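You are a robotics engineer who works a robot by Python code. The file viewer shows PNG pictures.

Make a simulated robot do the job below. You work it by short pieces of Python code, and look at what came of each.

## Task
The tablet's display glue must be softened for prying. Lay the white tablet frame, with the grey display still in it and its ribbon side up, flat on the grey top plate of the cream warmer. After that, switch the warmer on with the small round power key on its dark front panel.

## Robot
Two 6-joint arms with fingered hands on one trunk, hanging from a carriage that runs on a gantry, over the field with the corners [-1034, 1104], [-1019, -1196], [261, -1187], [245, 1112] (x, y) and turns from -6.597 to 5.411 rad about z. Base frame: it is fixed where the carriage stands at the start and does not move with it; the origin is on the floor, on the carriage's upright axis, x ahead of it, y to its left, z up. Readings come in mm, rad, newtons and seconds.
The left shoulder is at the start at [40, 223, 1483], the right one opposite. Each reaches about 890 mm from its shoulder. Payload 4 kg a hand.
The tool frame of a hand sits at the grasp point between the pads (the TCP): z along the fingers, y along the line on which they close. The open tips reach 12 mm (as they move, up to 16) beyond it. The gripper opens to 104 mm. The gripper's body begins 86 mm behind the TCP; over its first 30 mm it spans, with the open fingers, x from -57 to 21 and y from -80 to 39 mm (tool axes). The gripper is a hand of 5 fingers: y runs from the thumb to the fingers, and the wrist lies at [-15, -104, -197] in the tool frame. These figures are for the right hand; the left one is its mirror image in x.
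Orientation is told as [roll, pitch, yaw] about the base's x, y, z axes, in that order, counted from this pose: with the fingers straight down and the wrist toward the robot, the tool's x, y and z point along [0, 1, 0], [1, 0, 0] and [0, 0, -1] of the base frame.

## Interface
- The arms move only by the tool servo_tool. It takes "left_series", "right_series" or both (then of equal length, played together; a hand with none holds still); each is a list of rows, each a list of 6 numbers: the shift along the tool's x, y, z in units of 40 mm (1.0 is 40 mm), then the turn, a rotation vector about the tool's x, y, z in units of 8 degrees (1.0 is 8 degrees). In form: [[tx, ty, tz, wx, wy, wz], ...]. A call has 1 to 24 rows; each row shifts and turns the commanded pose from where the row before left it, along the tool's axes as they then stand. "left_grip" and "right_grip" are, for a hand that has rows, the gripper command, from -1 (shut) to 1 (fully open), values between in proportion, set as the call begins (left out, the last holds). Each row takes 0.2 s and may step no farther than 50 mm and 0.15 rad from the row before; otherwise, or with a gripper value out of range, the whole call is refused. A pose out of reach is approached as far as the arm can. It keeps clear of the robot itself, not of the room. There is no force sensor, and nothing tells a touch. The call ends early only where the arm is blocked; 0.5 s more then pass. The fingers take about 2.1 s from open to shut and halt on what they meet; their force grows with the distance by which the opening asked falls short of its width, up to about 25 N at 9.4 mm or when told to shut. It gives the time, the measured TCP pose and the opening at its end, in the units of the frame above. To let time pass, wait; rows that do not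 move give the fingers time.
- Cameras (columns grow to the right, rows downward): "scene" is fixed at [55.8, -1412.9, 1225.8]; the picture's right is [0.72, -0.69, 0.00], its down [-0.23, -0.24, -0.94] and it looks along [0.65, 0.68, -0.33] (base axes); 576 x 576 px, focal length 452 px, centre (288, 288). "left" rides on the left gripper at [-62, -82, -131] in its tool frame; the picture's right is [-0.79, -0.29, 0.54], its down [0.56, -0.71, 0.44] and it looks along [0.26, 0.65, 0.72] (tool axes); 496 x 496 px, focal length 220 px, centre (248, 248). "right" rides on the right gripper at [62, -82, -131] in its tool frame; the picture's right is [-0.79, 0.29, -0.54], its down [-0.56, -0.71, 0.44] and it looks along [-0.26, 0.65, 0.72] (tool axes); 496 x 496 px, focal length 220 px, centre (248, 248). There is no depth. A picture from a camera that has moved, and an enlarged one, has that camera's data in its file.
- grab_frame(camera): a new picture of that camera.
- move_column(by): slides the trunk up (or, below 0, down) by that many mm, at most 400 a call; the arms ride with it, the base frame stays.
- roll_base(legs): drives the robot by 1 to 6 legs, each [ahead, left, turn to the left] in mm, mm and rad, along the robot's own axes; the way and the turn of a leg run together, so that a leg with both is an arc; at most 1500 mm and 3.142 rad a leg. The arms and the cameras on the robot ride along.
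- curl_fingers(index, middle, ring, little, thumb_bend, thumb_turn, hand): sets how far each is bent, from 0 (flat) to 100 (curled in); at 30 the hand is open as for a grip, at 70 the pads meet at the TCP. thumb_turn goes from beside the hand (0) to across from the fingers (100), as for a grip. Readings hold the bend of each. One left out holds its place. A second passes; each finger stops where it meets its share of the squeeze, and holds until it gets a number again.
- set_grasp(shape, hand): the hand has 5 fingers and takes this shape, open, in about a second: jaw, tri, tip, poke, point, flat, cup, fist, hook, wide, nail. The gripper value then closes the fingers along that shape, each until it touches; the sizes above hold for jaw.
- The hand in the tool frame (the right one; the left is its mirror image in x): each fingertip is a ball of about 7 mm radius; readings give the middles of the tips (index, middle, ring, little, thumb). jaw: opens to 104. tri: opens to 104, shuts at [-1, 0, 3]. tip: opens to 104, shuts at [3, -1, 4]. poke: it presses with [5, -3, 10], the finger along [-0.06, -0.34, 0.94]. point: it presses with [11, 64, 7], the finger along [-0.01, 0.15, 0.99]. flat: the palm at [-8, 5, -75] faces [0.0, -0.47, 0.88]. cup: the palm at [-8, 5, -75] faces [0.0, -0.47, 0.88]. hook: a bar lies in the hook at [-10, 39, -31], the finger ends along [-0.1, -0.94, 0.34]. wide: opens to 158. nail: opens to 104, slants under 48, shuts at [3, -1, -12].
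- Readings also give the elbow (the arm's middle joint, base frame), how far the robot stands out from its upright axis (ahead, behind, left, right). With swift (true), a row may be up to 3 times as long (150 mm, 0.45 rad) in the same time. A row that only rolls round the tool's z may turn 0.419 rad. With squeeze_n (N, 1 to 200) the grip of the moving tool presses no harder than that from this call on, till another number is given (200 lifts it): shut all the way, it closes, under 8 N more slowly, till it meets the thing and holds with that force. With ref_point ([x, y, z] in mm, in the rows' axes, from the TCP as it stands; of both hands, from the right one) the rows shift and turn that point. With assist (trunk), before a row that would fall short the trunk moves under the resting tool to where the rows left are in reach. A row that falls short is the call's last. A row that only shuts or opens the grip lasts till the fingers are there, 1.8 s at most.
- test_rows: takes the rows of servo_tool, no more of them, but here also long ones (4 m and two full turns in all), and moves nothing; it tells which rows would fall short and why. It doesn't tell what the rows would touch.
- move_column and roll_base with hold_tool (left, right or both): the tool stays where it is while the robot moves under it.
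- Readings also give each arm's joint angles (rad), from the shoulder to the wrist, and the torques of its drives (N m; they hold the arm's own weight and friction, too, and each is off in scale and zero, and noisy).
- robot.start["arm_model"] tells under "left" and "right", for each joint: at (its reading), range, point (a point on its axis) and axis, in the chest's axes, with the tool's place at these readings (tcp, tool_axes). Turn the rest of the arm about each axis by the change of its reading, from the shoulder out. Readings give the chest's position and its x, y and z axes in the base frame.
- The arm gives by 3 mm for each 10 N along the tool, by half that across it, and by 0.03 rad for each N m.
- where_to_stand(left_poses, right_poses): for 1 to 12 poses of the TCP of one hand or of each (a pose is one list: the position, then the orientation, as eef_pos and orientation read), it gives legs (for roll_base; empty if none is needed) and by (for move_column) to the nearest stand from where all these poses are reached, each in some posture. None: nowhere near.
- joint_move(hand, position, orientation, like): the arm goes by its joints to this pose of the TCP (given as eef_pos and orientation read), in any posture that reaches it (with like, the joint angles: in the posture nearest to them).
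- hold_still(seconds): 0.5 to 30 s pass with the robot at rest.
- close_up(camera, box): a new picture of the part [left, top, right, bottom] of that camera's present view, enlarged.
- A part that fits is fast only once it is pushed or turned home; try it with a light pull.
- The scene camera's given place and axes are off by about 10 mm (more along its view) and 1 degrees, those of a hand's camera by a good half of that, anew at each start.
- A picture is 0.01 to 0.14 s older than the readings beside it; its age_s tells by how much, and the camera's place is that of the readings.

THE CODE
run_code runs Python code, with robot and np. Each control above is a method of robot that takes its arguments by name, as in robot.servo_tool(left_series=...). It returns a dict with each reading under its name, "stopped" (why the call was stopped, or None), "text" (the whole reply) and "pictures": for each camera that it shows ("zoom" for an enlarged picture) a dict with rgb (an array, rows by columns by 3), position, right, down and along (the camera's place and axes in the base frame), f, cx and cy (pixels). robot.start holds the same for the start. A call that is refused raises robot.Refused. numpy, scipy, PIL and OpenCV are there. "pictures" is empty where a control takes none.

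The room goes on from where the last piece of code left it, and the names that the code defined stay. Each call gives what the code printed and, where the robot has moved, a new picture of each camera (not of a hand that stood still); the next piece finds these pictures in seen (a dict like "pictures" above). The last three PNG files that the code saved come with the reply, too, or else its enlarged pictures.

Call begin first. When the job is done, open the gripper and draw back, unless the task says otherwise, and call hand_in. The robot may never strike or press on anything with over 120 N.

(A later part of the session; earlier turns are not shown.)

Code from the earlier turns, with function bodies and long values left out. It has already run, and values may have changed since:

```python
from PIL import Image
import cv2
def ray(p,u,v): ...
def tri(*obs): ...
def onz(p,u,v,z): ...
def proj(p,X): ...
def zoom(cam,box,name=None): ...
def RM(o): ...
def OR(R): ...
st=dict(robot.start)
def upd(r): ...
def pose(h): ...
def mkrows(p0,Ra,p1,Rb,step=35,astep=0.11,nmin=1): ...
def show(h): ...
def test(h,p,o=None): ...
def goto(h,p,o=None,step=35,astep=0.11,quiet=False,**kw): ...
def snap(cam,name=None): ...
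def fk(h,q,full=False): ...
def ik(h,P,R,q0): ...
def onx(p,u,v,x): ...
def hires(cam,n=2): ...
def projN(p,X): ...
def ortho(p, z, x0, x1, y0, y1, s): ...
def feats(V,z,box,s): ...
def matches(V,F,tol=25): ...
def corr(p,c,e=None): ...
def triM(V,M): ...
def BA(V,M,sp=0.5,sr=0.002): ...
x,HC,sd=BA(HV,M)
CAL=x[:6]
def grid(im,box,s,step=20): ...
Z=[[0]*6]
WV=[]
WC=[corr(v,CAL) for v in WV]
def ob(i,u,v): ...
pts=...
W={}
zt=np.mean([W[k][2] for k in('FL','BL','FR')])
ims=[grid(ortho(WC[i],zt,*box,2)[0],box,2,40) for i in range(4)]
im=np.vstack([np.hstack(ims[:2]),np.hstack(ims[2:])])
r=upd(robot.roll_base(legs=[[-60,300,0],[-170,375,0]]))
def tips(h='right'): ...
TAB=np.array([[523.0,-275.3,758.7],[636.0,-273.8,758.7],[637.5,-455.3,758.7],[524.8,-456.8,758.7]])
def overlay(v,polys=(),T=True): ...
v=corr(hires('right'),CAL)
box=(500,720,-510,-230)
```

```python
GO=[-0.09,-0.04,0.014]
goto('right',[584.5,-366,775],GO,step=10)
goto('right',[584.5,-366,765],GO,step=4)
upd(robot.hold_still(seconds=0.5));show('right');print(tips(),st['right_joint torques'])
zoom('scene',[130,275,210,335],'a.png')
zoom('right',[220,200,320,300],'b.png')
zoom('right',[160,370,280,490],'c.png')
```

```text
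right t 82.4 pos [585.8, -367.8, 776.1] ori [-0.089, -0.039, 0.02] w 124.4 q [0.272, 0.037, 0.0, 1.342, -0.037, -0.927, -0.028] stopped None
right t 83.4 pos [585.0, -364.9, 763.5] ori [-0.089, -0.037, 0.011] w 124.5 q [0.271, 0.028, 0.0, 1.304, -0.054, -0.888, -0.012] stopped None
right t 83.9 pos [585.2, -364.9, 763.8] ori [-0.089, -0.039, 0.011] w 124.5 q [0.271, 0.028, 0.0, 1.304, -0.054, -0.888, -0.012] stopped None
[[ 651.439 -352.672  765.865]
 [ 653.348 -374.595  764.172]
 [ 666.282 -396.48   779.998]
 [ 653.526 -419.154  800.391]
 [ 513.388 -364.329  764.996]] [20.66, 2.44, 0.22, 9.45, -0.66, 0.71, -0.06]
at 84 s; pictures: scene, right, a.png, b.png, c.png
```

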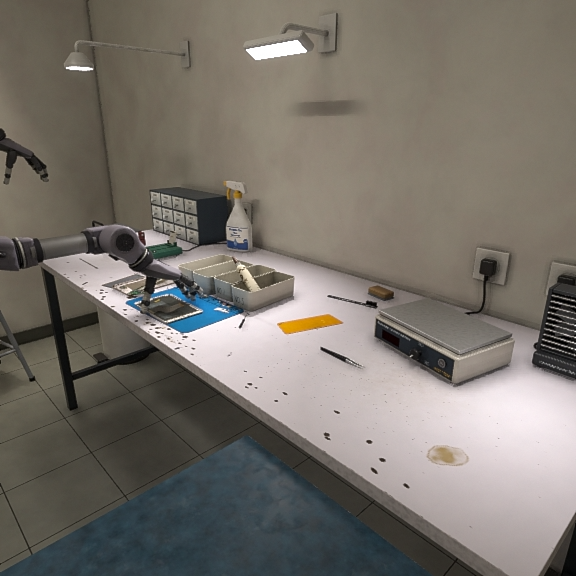

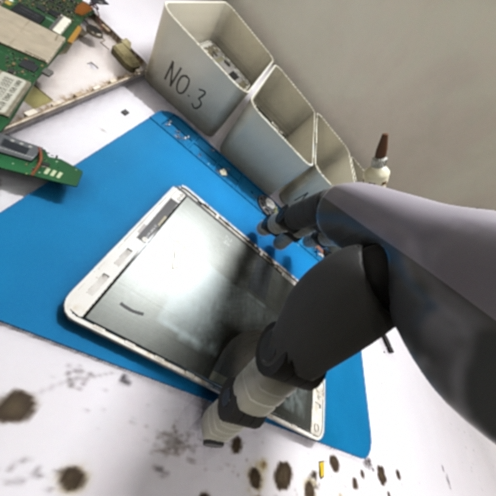

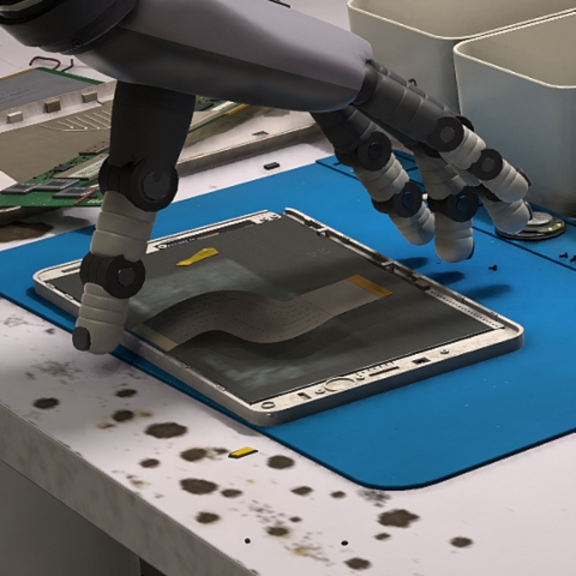

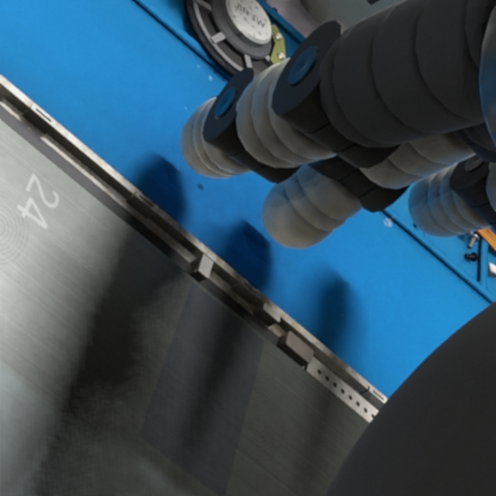

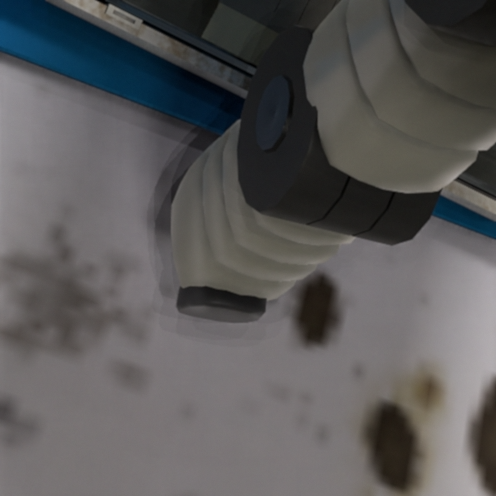

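```python
def rel(h,d,n=1,pad=0,**kw):
    p,R=pose(h);t=R.T@np.array(d,float)/n/40
    return upd(robot.servo_tool(**{h+'_series':[[float(a) for a in t]+[0,0,0]]*n+[[0]*6]*pad},**kw))
upd(robot.curl_fingers(index=26,middle=27,hand='right'))
print(st['right_bend'],tips()[[0,1,4]])
for i in range(4):
    rel('right',[0,0,-1.3],pad=1)
    print(st['right_eef_pos'],st['right_orientation'],st['right_joint torques'],tips()[[0,1,4]].round(1).tolist())
zoom('scene',[130,275,210,335],'a.png')
zoom('right',[220,200,320,300],'b.png')
zoom('right',[160,370,280,490],'c.png')
```

```text
[26.0, 27.0, 14.0, 10.0, 13.0, 96.0] [[ 650.009 -352.549  763.98 ]
 [ 648.785 -374.427  763.062]
 [ 513.388 -364.429  764.996]]
[583.4, -365.4, 763.2] [-0.089, -0.039, 0.011] [21.35, 1.94, -0.28, 9.28, -0.66, 0.83, -0.08] [[648.2, -352.9, 763.4], [647.0, -374.8, 762.5], [511.6, -364.8, 764.4]]
[584.1, -365.6, 760.2] [-0.089, -0.039, 0.011] [21.17, 2.12, -0.18, 9.22, -0.62, 0.79, -0.05] [[648.9, -353.1, 760.4], [647.7, -375.0, 759.5], [512.3, -365.0, 761.4]]
[584.3, -365.6, 760.6] [-0.089, -0.039, 0.011] [21.18, 2.1, -0.37, 9.68, -0.64, 0.79, -0.05] [[649.1, -353.1, 760.8], [647.9, -375.0, 759.9], [511.7, -364.6, 762.3]]
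[584.5, -365.6, 760.2] [-0.089, -0.041, 0.011] [19.69, 1.82, -0.46, 9.13, -0.61, 0.76, -0.07] [[649.3, -353.1, 760.5], [648.4, -374.5, 760.6], [511.9, -364.6, 761.8]]
at 87 s; pictures: scene, right, a.png, b.png, c.png
```

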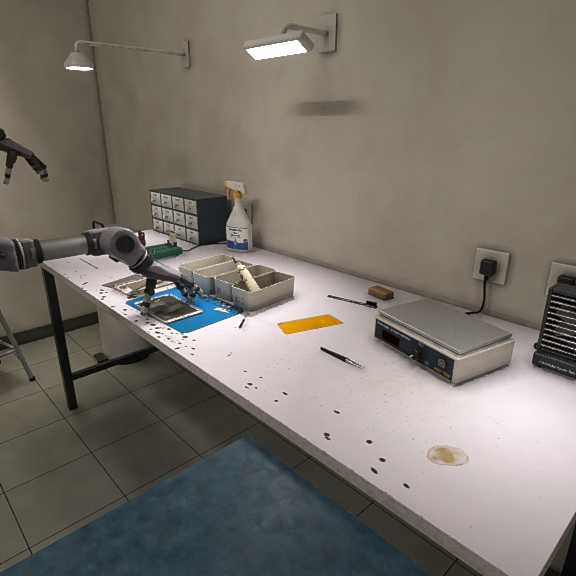

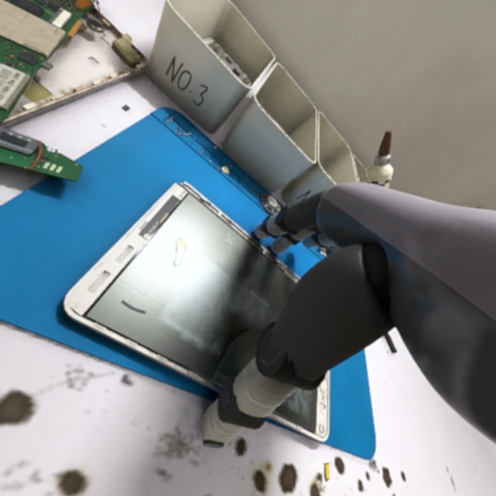

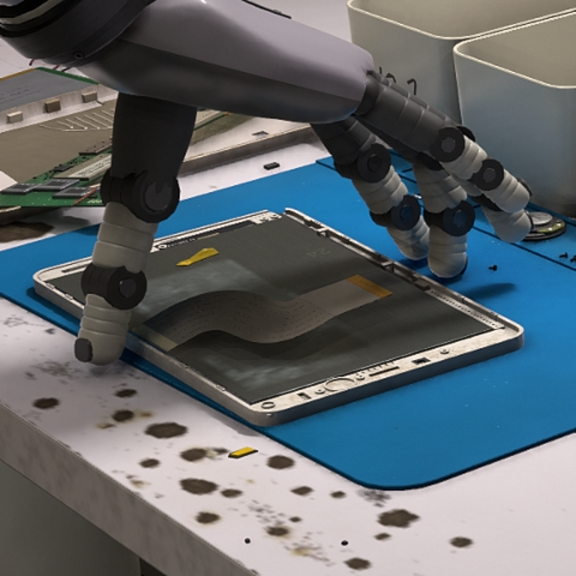

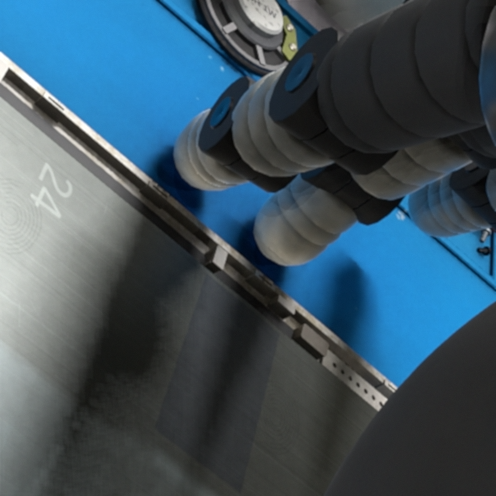

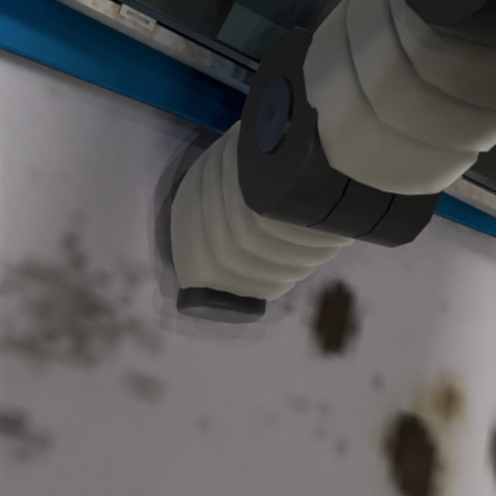

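```python
upd(robot.servo_tool(right_series=Z,squeeze_n=15))
print(st['right_bend'],st['right_shape'])
r=upd(robot.curl_fingers(index=40,middle=40,thumb_bend=38,hand='right'))
upd(robot.hold_still(seconds=1))
show('right');print(st['right_bend'],st['right_fingertips'],st['right_joint torques']);print(tips())
zoom('scene',[130,275,210,335],'a.png')
zoom('right',[220,200,320,300],'b.png')
zoom('right',[160,350,280,470],'c.png')
```

```text
[26.0, 27.0, 14.0, 10.0, 12.0, 96.0] fingers
right t 90.0 pos [585.4, -366.6, 761.9] ori [-0.09, -0.039, 0.013] w 107.9 q [0.274, 0.028, 0.0, 1.29, -0.054, -0.876, -0.014] stopped None
[31.0, 29.0, 14.0, 10.0, 17.0, 98.0] [[11.0, 59.0, 2.0], [-9.6, 60.0, 4.1], [-33.5, 81.3, -10.1], [-57.8, 69.1, -28.9], [-0.9, -62.6, -0.5]] [17.91, 1.55, -0.34, 7.0, -0.23, 0.35, -0.04]
[[ 644.326 -355.057  761.222]
 [ 645.604 -375.748  761.021]
 [ 666.544 -398.004  778.13 ]
 [ 653.831 -420.684  798.546]
 [ 522.841 -368.265  760.038]]
at 90 s; pictures: scene, right, a.png, b.png, c.png
```

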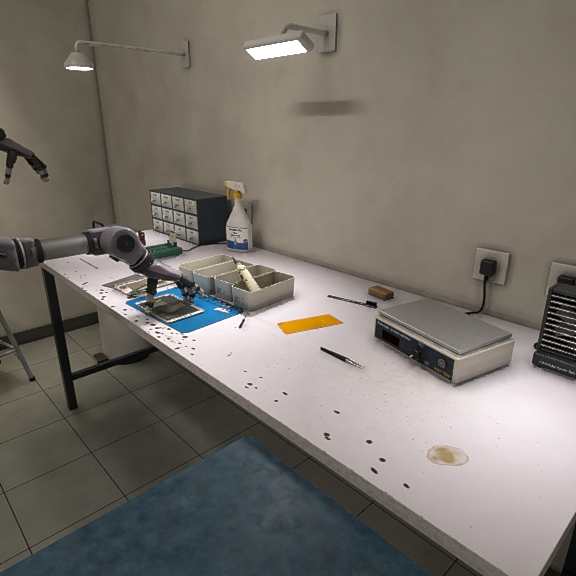

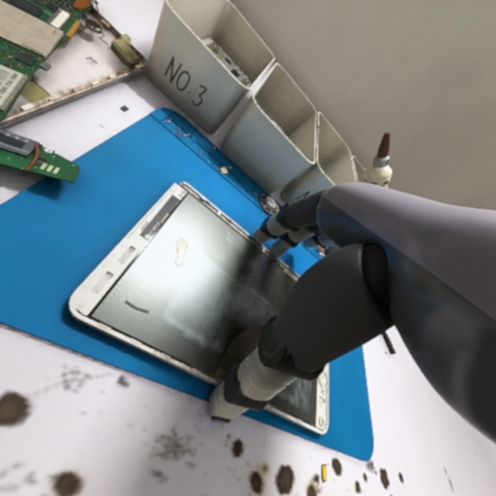

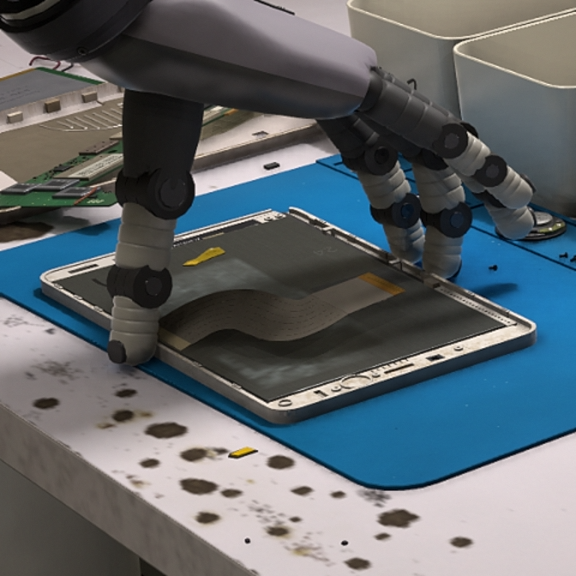

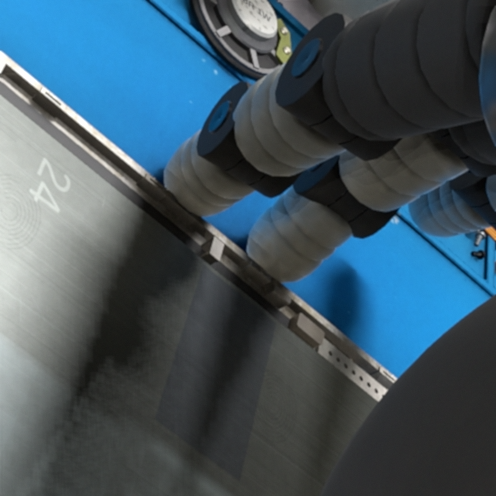

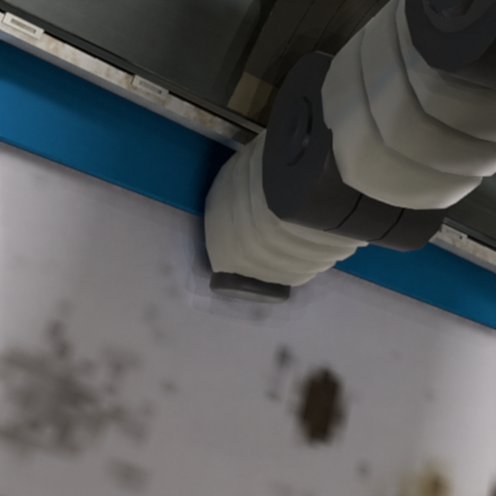

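```python
g0=corr(hires('right'),CAL)
rel('right',[0,0,12],n=8,pad=1)
upd(robot.hold_still(seconds=1))
show('right');print(st['right_bend'],st['right_fingertips'],st['right_joint torques']);print(tips())
g1=corr(hires('right'),CAL)
zoom('scene',[130,275,210,335],'a.png')
Image.fromarray(np.hstack([g0['rgb'][300:950,80:750],g1['rgb'][300:950,80:750]])).save('b.png')
```

```text
right t 93.4 pos [584.6, -365.6, 770.2] ori [-0.088, -0.041, 0.01] w 84.7 q [0.271, 0.028, 0.0, 1.328, -0.054, -0.913, -0.014] stopped None
[32.0, 37.0, 14.0, 10.0, 43.0, 98.0] [[10.9, 57.2, 2.0], [-10.2, 48.0, 4.9], [-33.5, 81.3, -10.1], [-57.8, 69.1, -28.9], [3.1, -40.5, 2.5]] [21.21, 1.85, -0.24, 8.63, -0.49, 0.8, -0.04]
[[ 641.763 -354.346  769.597]
 [ 632.826 -375.709  768.186]
 [ 665.619 -397.274  786.527]
 [ 652.801 -419.957  806.872]
 [ 544.221 -363.135  765.78 ]]
at 94 s; pictures: scene, right, a.png, b.png
```

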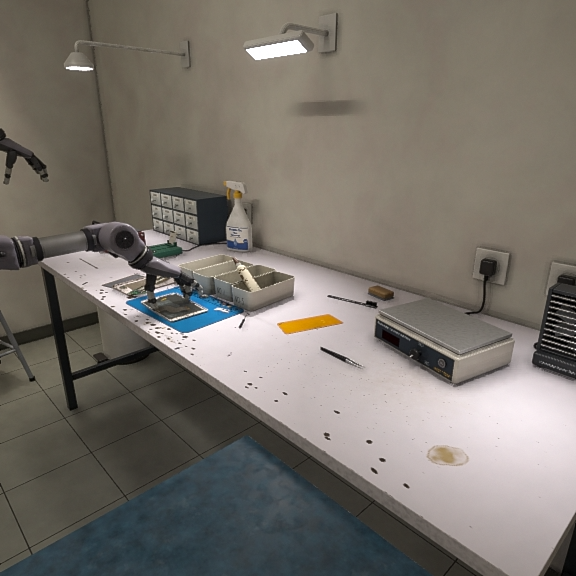

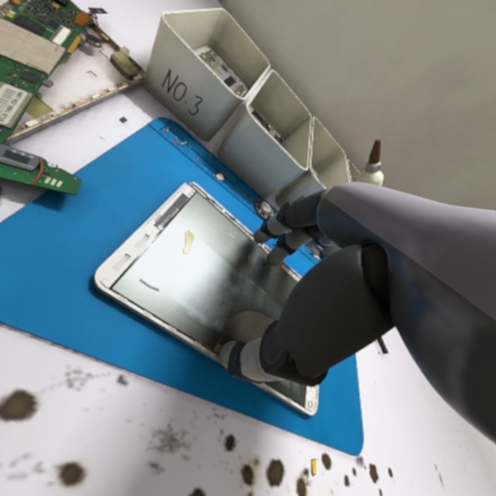

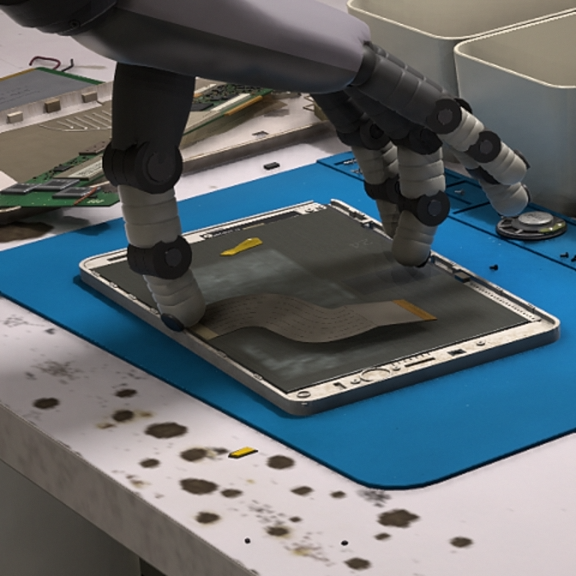

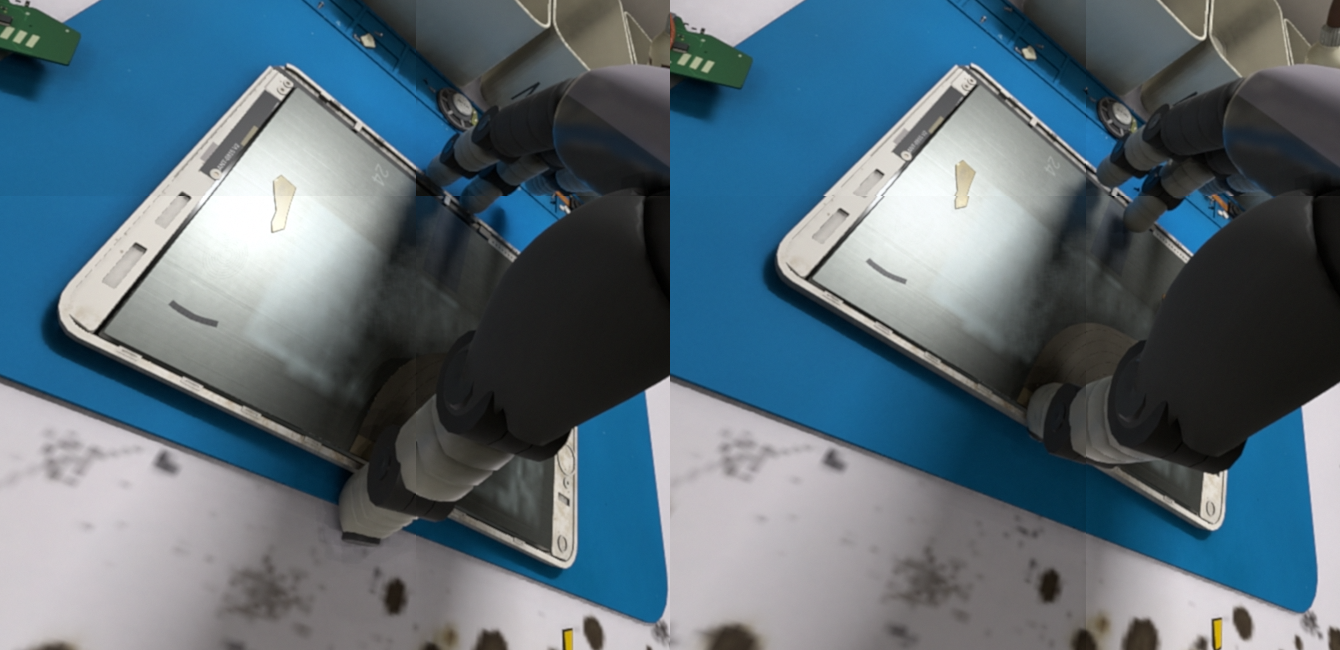

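```python
rel('right',[0,0,40],n=4)
upd(robot.curl_fingers(index=24,middle=25,ring=14,little=10,thumb_bend=14,thumb_turn=100,hand='right'))
goto('right',[560,-450,880],[0,0,0]);upd(robot.hold_still(seconds=0.5))
v=corr(hires('right'),CAL)
box=(440,720,-520,-220)
Image.fromarray(grid(ortho(v,758.5,*box,3)[0],box,3)).save('a.png')
goto('right',[520,-440,900],[0,0.25,-0.1]);upd(robot.hold_still(seconds=0.5))
v2=corr(hires('right'),CAL)
Image.fromarray(grid(ortho(v2,750.5,*box,3)[0],box,3)).save('b.png')
Image.fromarray(grid(ortho(HC[2],750.5,*box,3)[0],box,3)).save('c.png')
```

```text
right t 97.6 pos [558.3, -450.4, 879.6] ori [0.001, -0.002, 0.0] w 120.4 q [0.244, 0.346, 0.0, 1.679, 0.332, -1.271, 0.044] stopped None
right t 99.8 pos [520.3, -438.8, 901.2] ori [0.0, 0.249, -0.103] w 120.8 q [0.323, 0.3, 0.0, 1.717, 0.257, -1.639, 0.138] stopped None
at 100 s; pictures: scene, right, a.png, b.png, c.png
```

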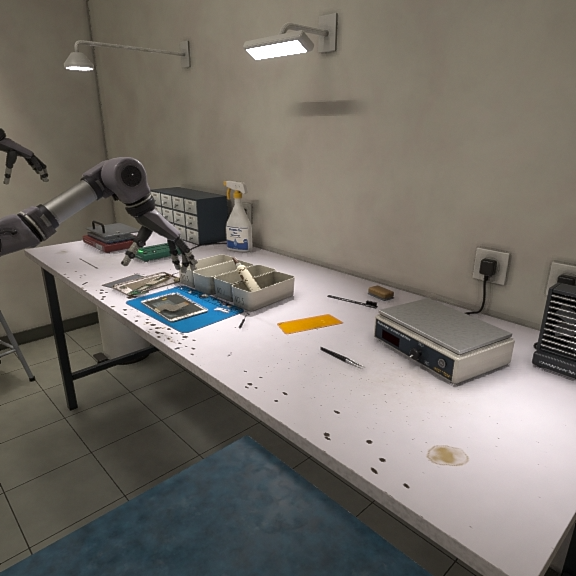

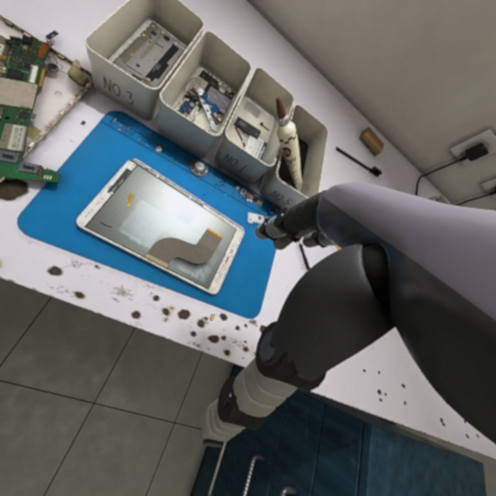

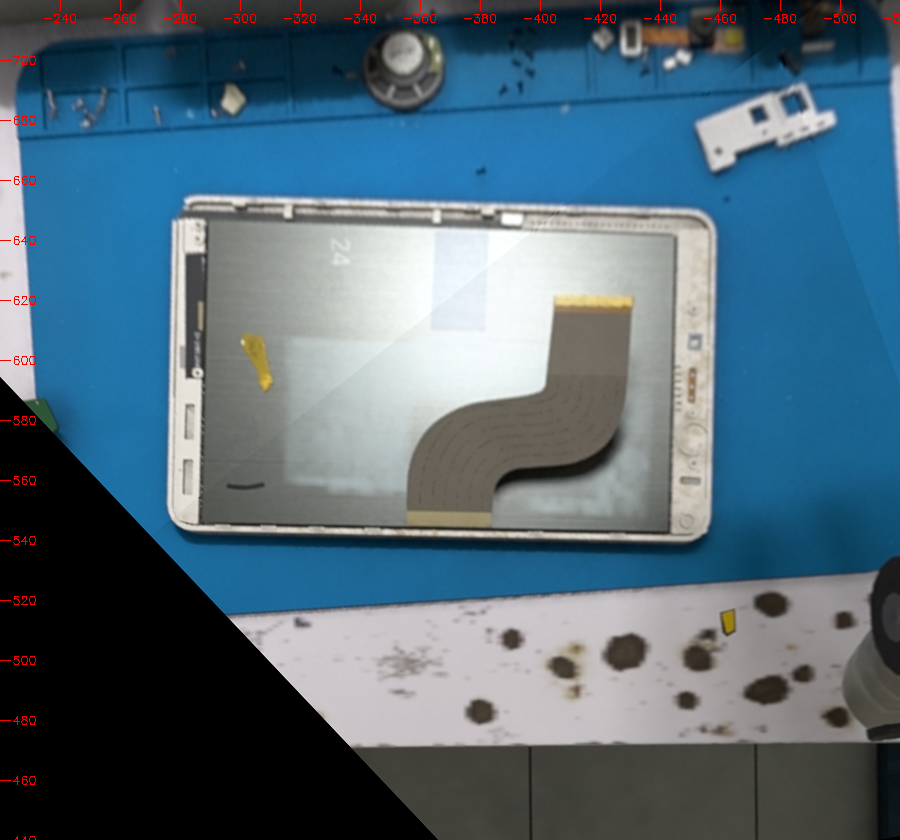

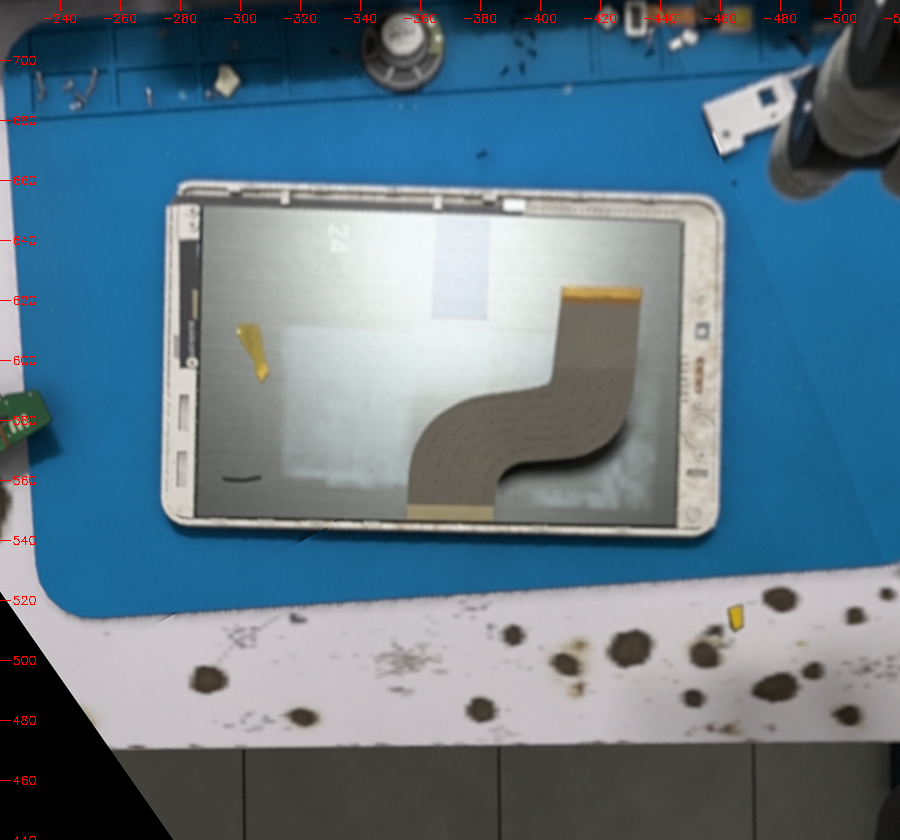

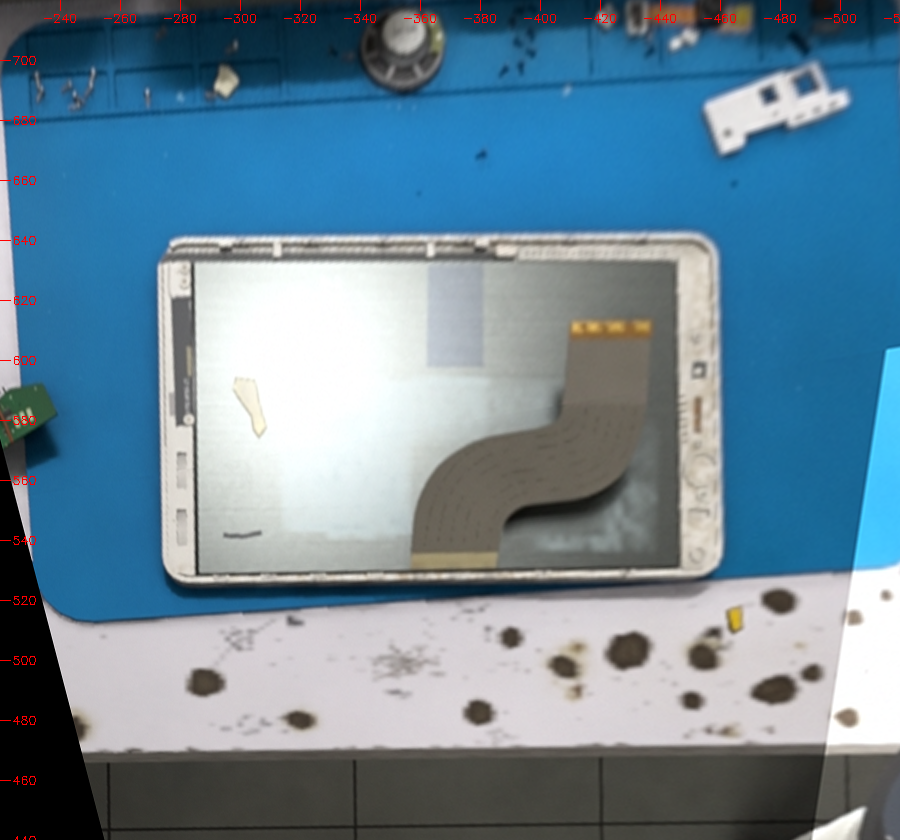

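```python
upd(robot.curl_fingers(index=27,middle=28,ring=17,little=12,thumb_bend=12,thumb_turn=100,hand='right'))
GO=[-0.09,-0.04,-0.02]
goto('right',[597,-369,800],GO,step=25)
goto('right',[597,-369,772],GO,step=10);upd(robot.hold_still(seconds=0.5))
print(st['right_bend']);print(tips())
T=tips();d=np.array([662.0,-369.5,0])-T[:2].mean(0);d[2]=0;print(d)
rel('right',d,pad=1)
rel('right',[0,0,763.0-tips()[:2,2].mean()],n=4,pad=1);show('right');print(tips(),st['right_joint torques'])
zoom('scene',[130,275,210,335],'a.png')
zoom('right',[220,200,320,300],'b.png')
```

```text
right t 103.5 pos [599.1, -370.8, 796.8] ori [-0.086, -0.043, -0.018] w 122.2 q [0.314, 0.035, 0.0, 1.349, -0.065, -0.976, 0.014] stopped None
right t 104.5 pos [597.9, -369.1, 773.1] ori [-0.095, -0.039, -0.019] w 122.2 q [0.311, 0.024, 0.0, 1.274, -0.087, -0.902, 0.024] stopped None
[27.0, 28.0, 17.0, 11.0, 11.0, 96.0]
[[ 661.227 -359.211  772.849]
 [ 660.987 -380.199  771.819]
 [ 674.054 -402.889  786.685]
 [ 663.454 -425.207  808.643]
 [ 523.272 -365.627  773.65 ]]
[0.893 0.205 0.   ]
right t 106.5 pos [597.0, -368.9, 764.1] ori [-0.095, -0.039, -0.018] w 121.9 q [0.312, 0.024, 0.0, 1.243, -0.089, -0.874, 0.028] stopped None
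[[ 660.428 -359.213  764.228]
 [ 660.189 -380.203  763.22 ]
 [ 673.211 -402.877  778.148]
 [ 662.545 -425.171  800.098]
 [ 522.47  -365.624  764.625]] [21.69, 1.96, -0.28, 9.18, -0.68, 0.78, -0.09]
at 107 s; pictures: scene, right, a.png, b.png
```

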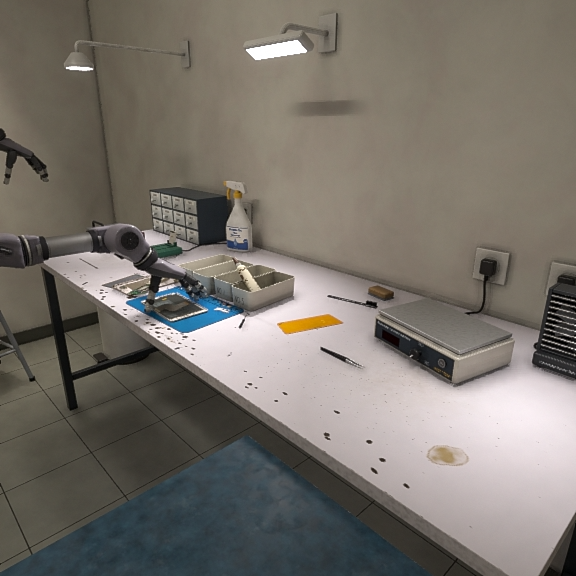

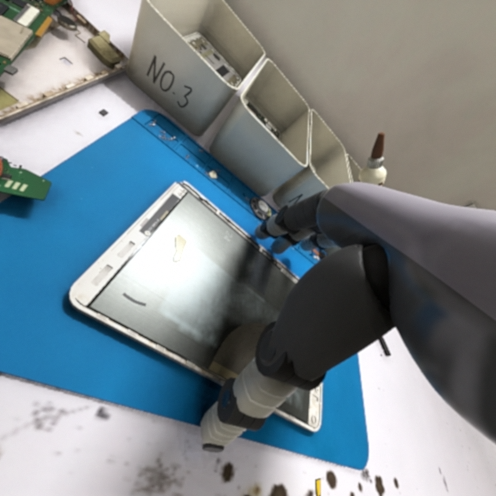

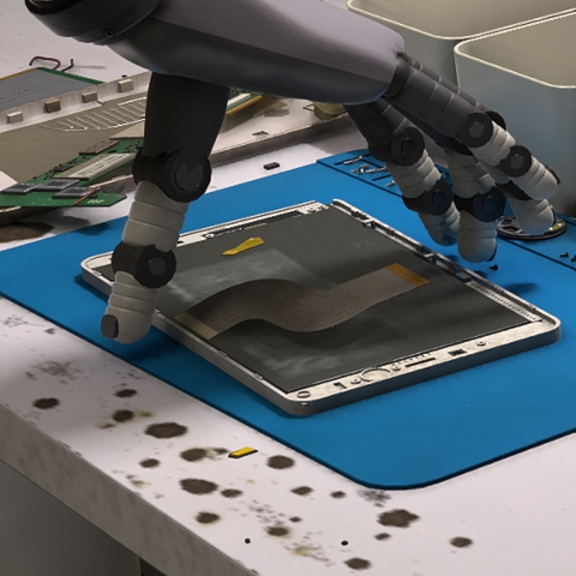

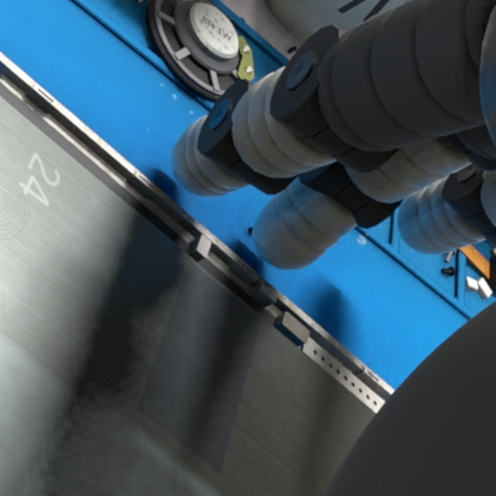

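```python
rel('right',[0,0,-2.5],pad=1);print(tips()[[0,1,4]])
rel('right',[-40,6,0],n=14,pad=1);show('right');print(tips()[[0,1,4]],st['right_joint torques'])
v=corr(hires('right'),CAL)
box=(420,700,-520,-220)
Image.fromarray(grid(ortho(v,758.5,*box,3)[0],box,3)).save('b.png')
zoom('scene',[115,275,205,345],'a.png')
```

```text
[[ 660.365 -359.962  762.16 ]
 [ 660.042 -380.949  761.109]
 [ 522.751 -366.174  763.7  ]]
right t 110.6 pos [559.8, -361.7, 763.3] ori [-0.095, -0.048, -0.02] w 120.9 q [0.183, 0.01, 0.0, 1.412, -0.105, -0.902, 0.033] stopped None
[[ 621.38  -352.278  763.12 ]
 [ 623.641 -373.185  763.63 ]
 [ 485.632 -358.614  763.907]] [13.05, 0.66, -0.04, 6.72, -0.39, -0.41, -0.1]
at 111 s; pictures: scene, right, b.png, a.png
```

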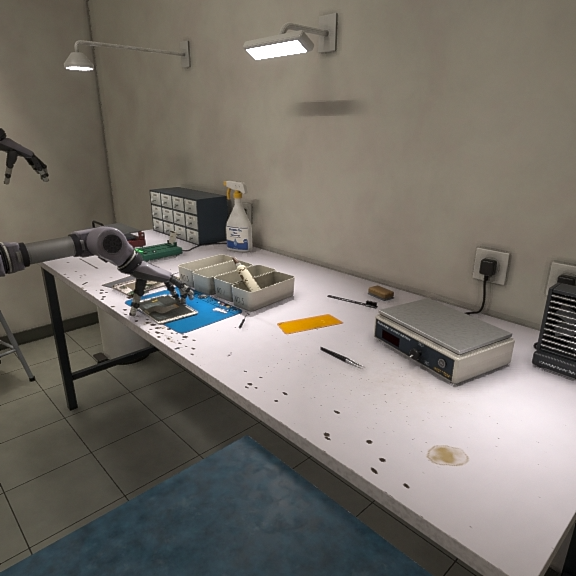

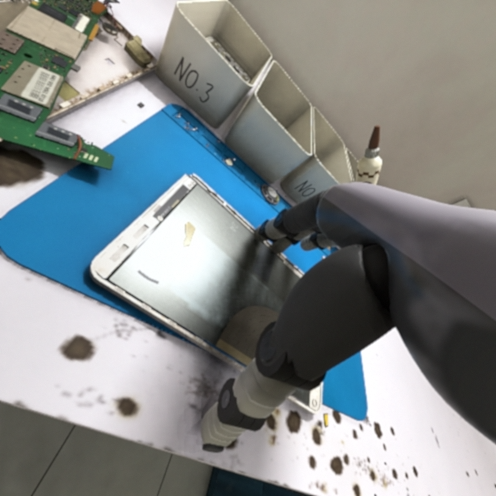

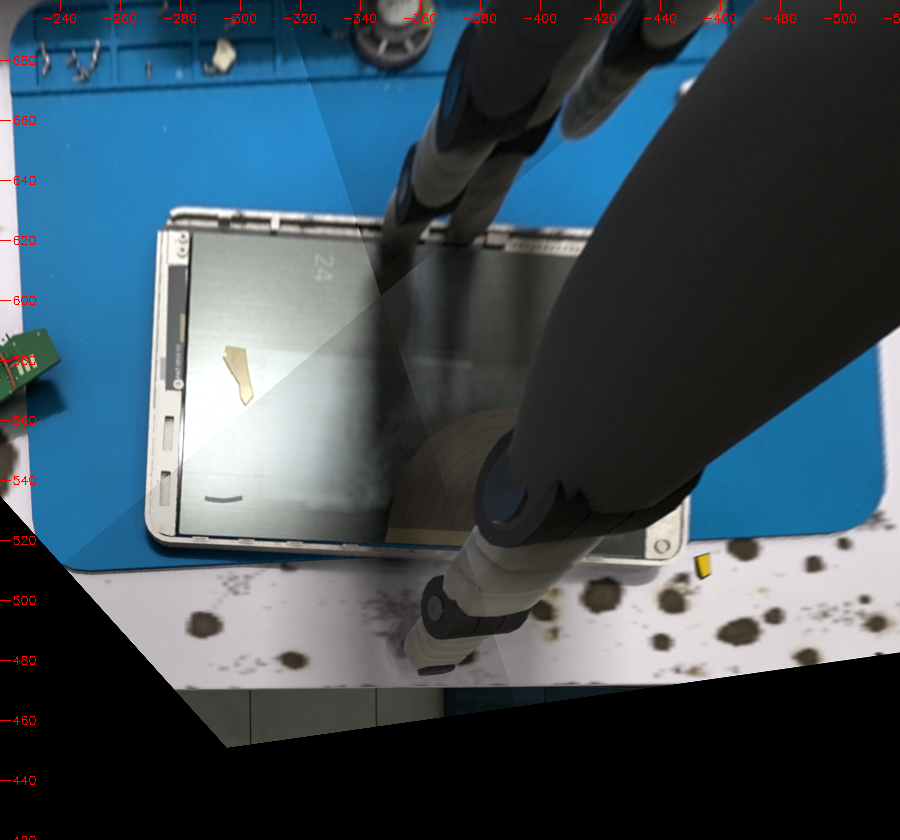

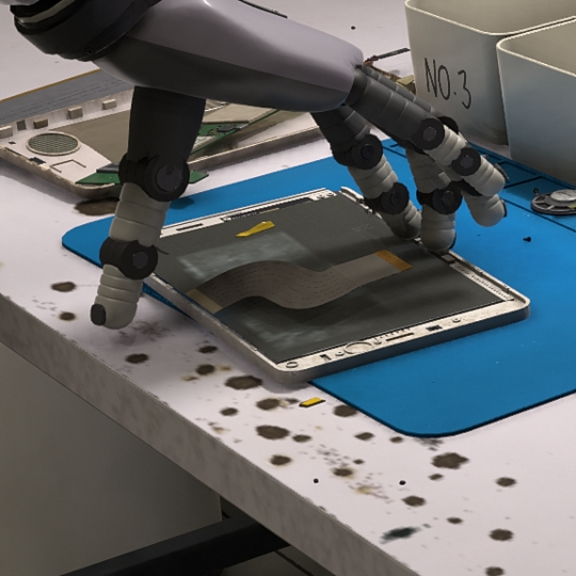

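```python
def log(tag=''):
    T=tips();print(tag,st['right_eef_pos'],st['right_orientation'][1],'tq',[st['right_joint torques'][i] for i in(0,3,4,5)],'tips',T[[0,1,4]][:,[0,2]].round(1).tolist())
log()
rel('right',[2.5,0,0],pad=1);log('fwd')
for i in range(6):
    rel('right',[0,0,1.0],pad=1);log('up')
rel('right',[0,0,6],pad=1)
rel('right',[22,0,0],n=2,pad=1);log('over mat')
rel('right',[0,0,-8],n=3,pad=1);log()
for i in range(12):
    rel('right',[0,0,-1.0],pad=1);log('down')
    if st['right_joint torques'][5]<0.0: break
zoom('scene',[130,275,210,335],'a.png')
zoom('right',[220,200,320,300],'b.png')
```

```text
[559.8, -361.7, 763.3] -0.048 tq [13.05, 6.72, -0.39, -0.41] tips [[621.4, 763.1], [623.6, 763.6], [485.6, 763.9]]
fwd [559.7, -362.3, 763.1] -0.046 tq [15.05, 7.07, -0.38, -0.16] tips [[621.3, 762.8], [623.1, 763.0], [485.5, 763.9]]
up [559.9, -361.9, 763.2] -0.046 tq [15.75, 6.94, -0.35, -0.09] tips [[620.7, 762.9], [622.0, 763.3], [485.7, 764.0]]
up [558.0, -361.3, 764.3] -0.044 tq [15.23, 7.96, -0.32, -0.11] tips [[621.2, 764.8], [620.1, 764.2], [483.8, 765.2]]
up [559.8, -361.8, 765.1] -0.044 tq [15.5, 7.66, -0.5, 0.03] tips [[621.8, 765.2], [622.0, 765.0], [485.6, 766.0]]
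up [559.0, -361.3, 765.9] -0.041 tq [16.03, 9.2, -0.6, 0.31] tips [[621.0, 765.8], [619.3, 765.1], [484.8, 767.0]]
up [558.6, -362.6, 765.8] -0.039 tq [18.1, 9.52, -0.61, 0.39] tips [[620.6, 765.5], [617.7, 764.4], [484.4, 767.1]]
up [558.4, -362.4, 767.6] -0.039 tq [18.4, 9.34, -0.63, 0.56] tips [[620.4, 767.3], [616.8, 766.5], [484.2, 768.9]]
over mat [580.3, -362.4, 772.8] -0.037 tq [20.71, 9.44, -0.66, 0.79] tips [[642.3, 772.4], [637.1, 770.9], [506.1, 774.2]]
 [580.3, -363.1, 765.3] -0.038 tq [20.02, 9.59, -0.65, 0.79] tips [[642.4, 765.0], [637.1, 763.5], [506.1, 766.7]]
down [580.1, -362.9, 764.4] -0.037 tq [21.18, 9.76, -0.66, 0.8] tips [[642.2, 764.0], [636.9, 762.5], [505.9, 765.8]]
down [580.2, -363.4, 762.9] -0.037 tq [20.93, 9.67, -0.71, 0.81] tips [[642.3, 762.5], [637.0, 761.0], [506.0, 764.3]]
down [578.5, -362.4, 762.3] -0.037 tq [20.98, 9.49, -0.64, 0.61] tips [[640.6, 761.9], [635.3, 760.4], [504.3, 763.7]]
down [578.4, -362.4, 761.8] -0.037 tq [20.23, 9.24, -0.48, 0.68] tips [[640.5, 761.4], [635.2, 759.9], [505.6, 762.5]]
down [578.4, -362.3, 761.9] -0.035 tq [20.21, 8.29, -0.56, 0.91] tips [[640.5, 761.4], [635.2, 759.9], [509.0, 760.9]]
down [579.7, -362.6, 760.7] -0.037 tq [19.24, 7.52, -0.51, 0.62] tips [[641.8, 760.3], [636.5, 758.8], [510.3, 759.6]]
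down [581.6, -363.0, 760.7] -0.046 tq [17.53, 7.79, -0.41, 0.6] tips [[643.7, 760.9], [638.4, 759.3], [513.5, 759.7]]
down [581.7, -363.0, 760.3] -0.049 tq [16.5, 6.2, -0.39, 0.48] tips [[643.7, 760.6], [638.5, 759.1], [513.6, 759.1]]
down [581.1, -362.7, 760.3] -0.054 tq [16.08, 5.64, -0.29, 0.46] tips [[643.2, 761.0], [638.4, 760.2], [513.0, 758.7]]
down [580.8, -362.5, 760.2] -0.057 tq [16.55, 4.95, -0.11, 0.44] tips [[642.9, 761.0], [638.1, 760.3], [512.8, 758.4]]
down [580.8, -362.4, 760.0] -0.057 tq [16.42, 5.14, -0.07, 0.35] tips [[642.9, 760.8], [639.0, 759.8], [512.8, 758.2]]
down [580.8, -362.9, 758.4] -0.059 tq [15.48, 4.34, 0.0, 0.37] tips [[642.9, 759.4], [639.0, 758.4], [512.8, 756.5]]
at 125 s; pictures: scene, right, a.png, b.png
```

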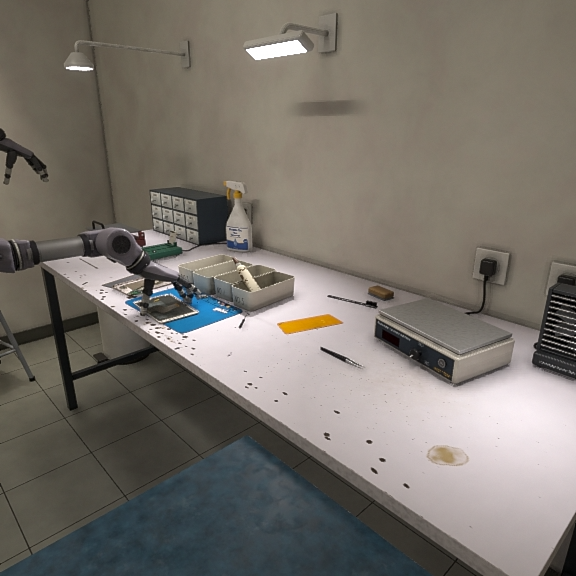

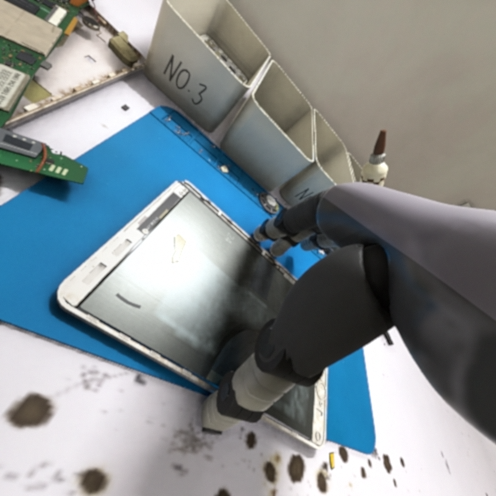

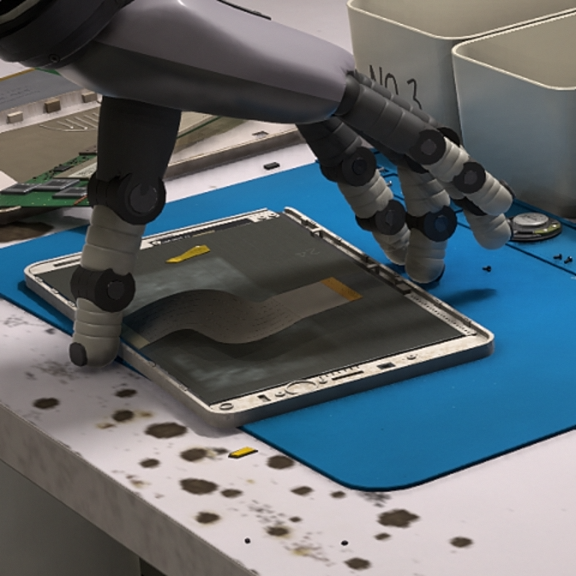

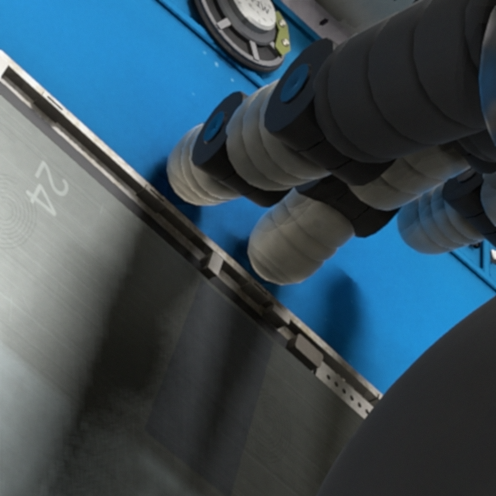

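```python
upd(robot.servo_tool(right_series=Z,squeeze_n=8));log()
print(st['right_bend'],st['right_fingertips'])
r=upd(robot.curl_fingers(index=36,middle=36,thumb_bend=33,hand='right'))
upd(robot.hold_still(seconds=1.5))
show('right');print(st['right_bend'],st['right_fingertips']);log()
zoom('scene',[130,275,210,335],'a.png')
zoom('right',[220,200,320,300],'b.png')
zoom('right',[160,350,280,470],'c.png')
```

```text
[583.0, -362.3, 758.7] -0.059 tq [14.33, 4.26, -0.09, -0.27] tips [[645.1, 759.7], [644.1, 759.3], [514.2, 756.3]]
[28.0, 29.0, 17.0, 11.0, 18.0, 96.0] [[11.4, 61.8, 1.6], [-9.6, 61.2, 4.0], [-33.5, 77.3, -7.9], [-58.0, 67.9, -28.0], [2.1, -68.9, -1.9]]
right t 129.3 pos [583.1, -362.5, 758.4] ori [-0.096, -0.054, -0.017] w 114.4 q [0.258, 0.01, 0.0, 1.292, -0.108, -0.855, 0.037] stopped None
[28.0, 29.0, 17.0, 11.0, 12.0, 95.0] [[11.4, 61.8, 1.6], [-9.8, 61.0, 2.5], [-33.5, 77.3, -7.9], [-58.0, 67.9, -28.0], [3.8, -68.3, -2.3]]
 [583.1, -362.5, 758.4] -0.054 tq [13.84, 4.47, -0.02, -0.19] tips [[645.1, 759.1], [643.9, 760.1], [514.9, 756.6]]
at 129 s; pictures: scene, a.png, b.png, c.png
```

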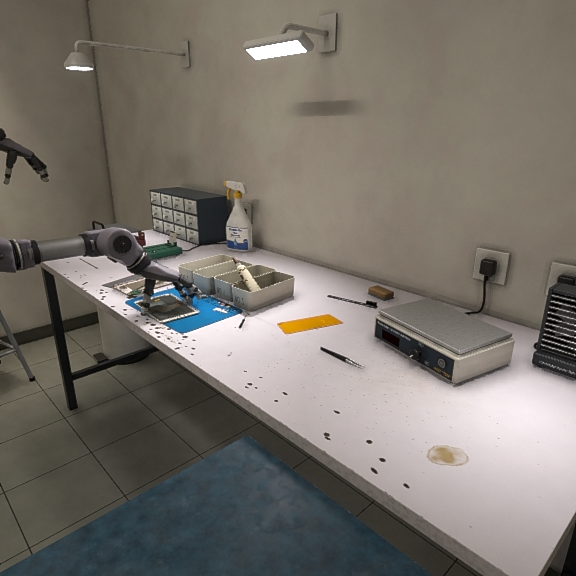

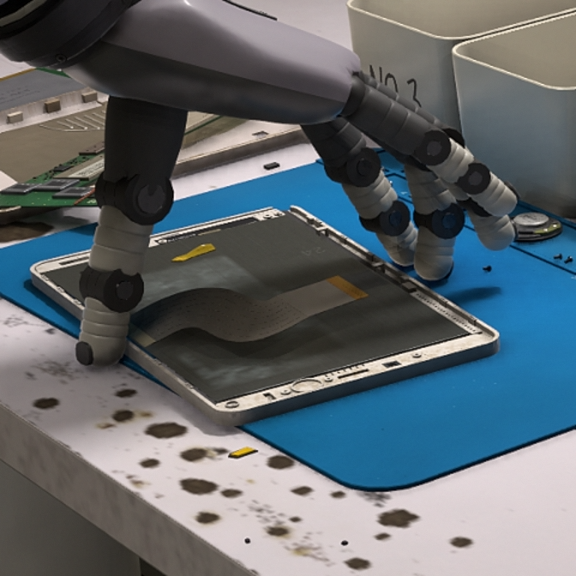

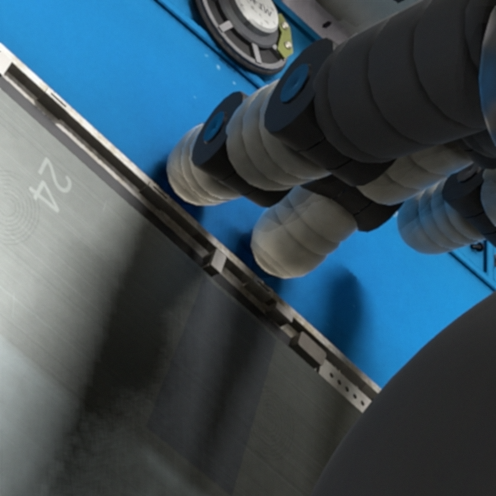

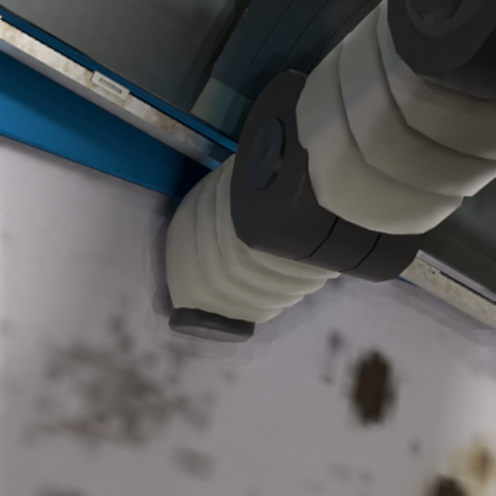

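```python
upd(robot.curl_fingers(index=27,middle=28,thumb_bend=10,hand='right'));log()
upd(robot.servo_tool(right_series=Z,squeeze_n=15))
rel('right',[0,0,8],n=4,pad=1);log('up')
upd(robot.curl_fingers(index=27,middle=28,thumb_bend=10,hand='right'));log()
print(st['right_bend'],st['right_fingertips'])
v=corr(hires('right'),CAL)
box=(420,700,-520,-220)
Image.fromarray(grid(ortho(v,758.5,*box,3)[0],box,3)).save('b.png')
zoom('scene',[115,275,205,345],'a.png')
```

```text
[583.1, -362.4, 758.3] -0.052 tq [13.31, 4.59, -0.11, -0.12] tips [[645.2, 758.8], [643.9, 759.9], [514.9, 756.7]]
up [580.3, -362.0, 760.8] -0.037 tq [20.76, 9.44, -0.67, 0.77] tips [[643.1, 761.5], [641.9, 760.9], [510.5, 760.2]]
 [580.4, -361.9, 760.9] -0.038 tq [19.72, 9.31, -0.63, 0.62] tips [[640.0, 759.0], [642.0, 761.1], [505.6, 763.1]]
[29.0, 28.0, 17.0, 11.0, 6.0, 95.0] [[11.3, 59.3, 3.1], [-9.8, 61.8, 3.1], [-33.5, 77.3, -7.9], [-58.0, 67.9, -28.0], [3.4, -74.7, -5.4]]
at 134 s; pictures: scene, right, b.png, a.png
```

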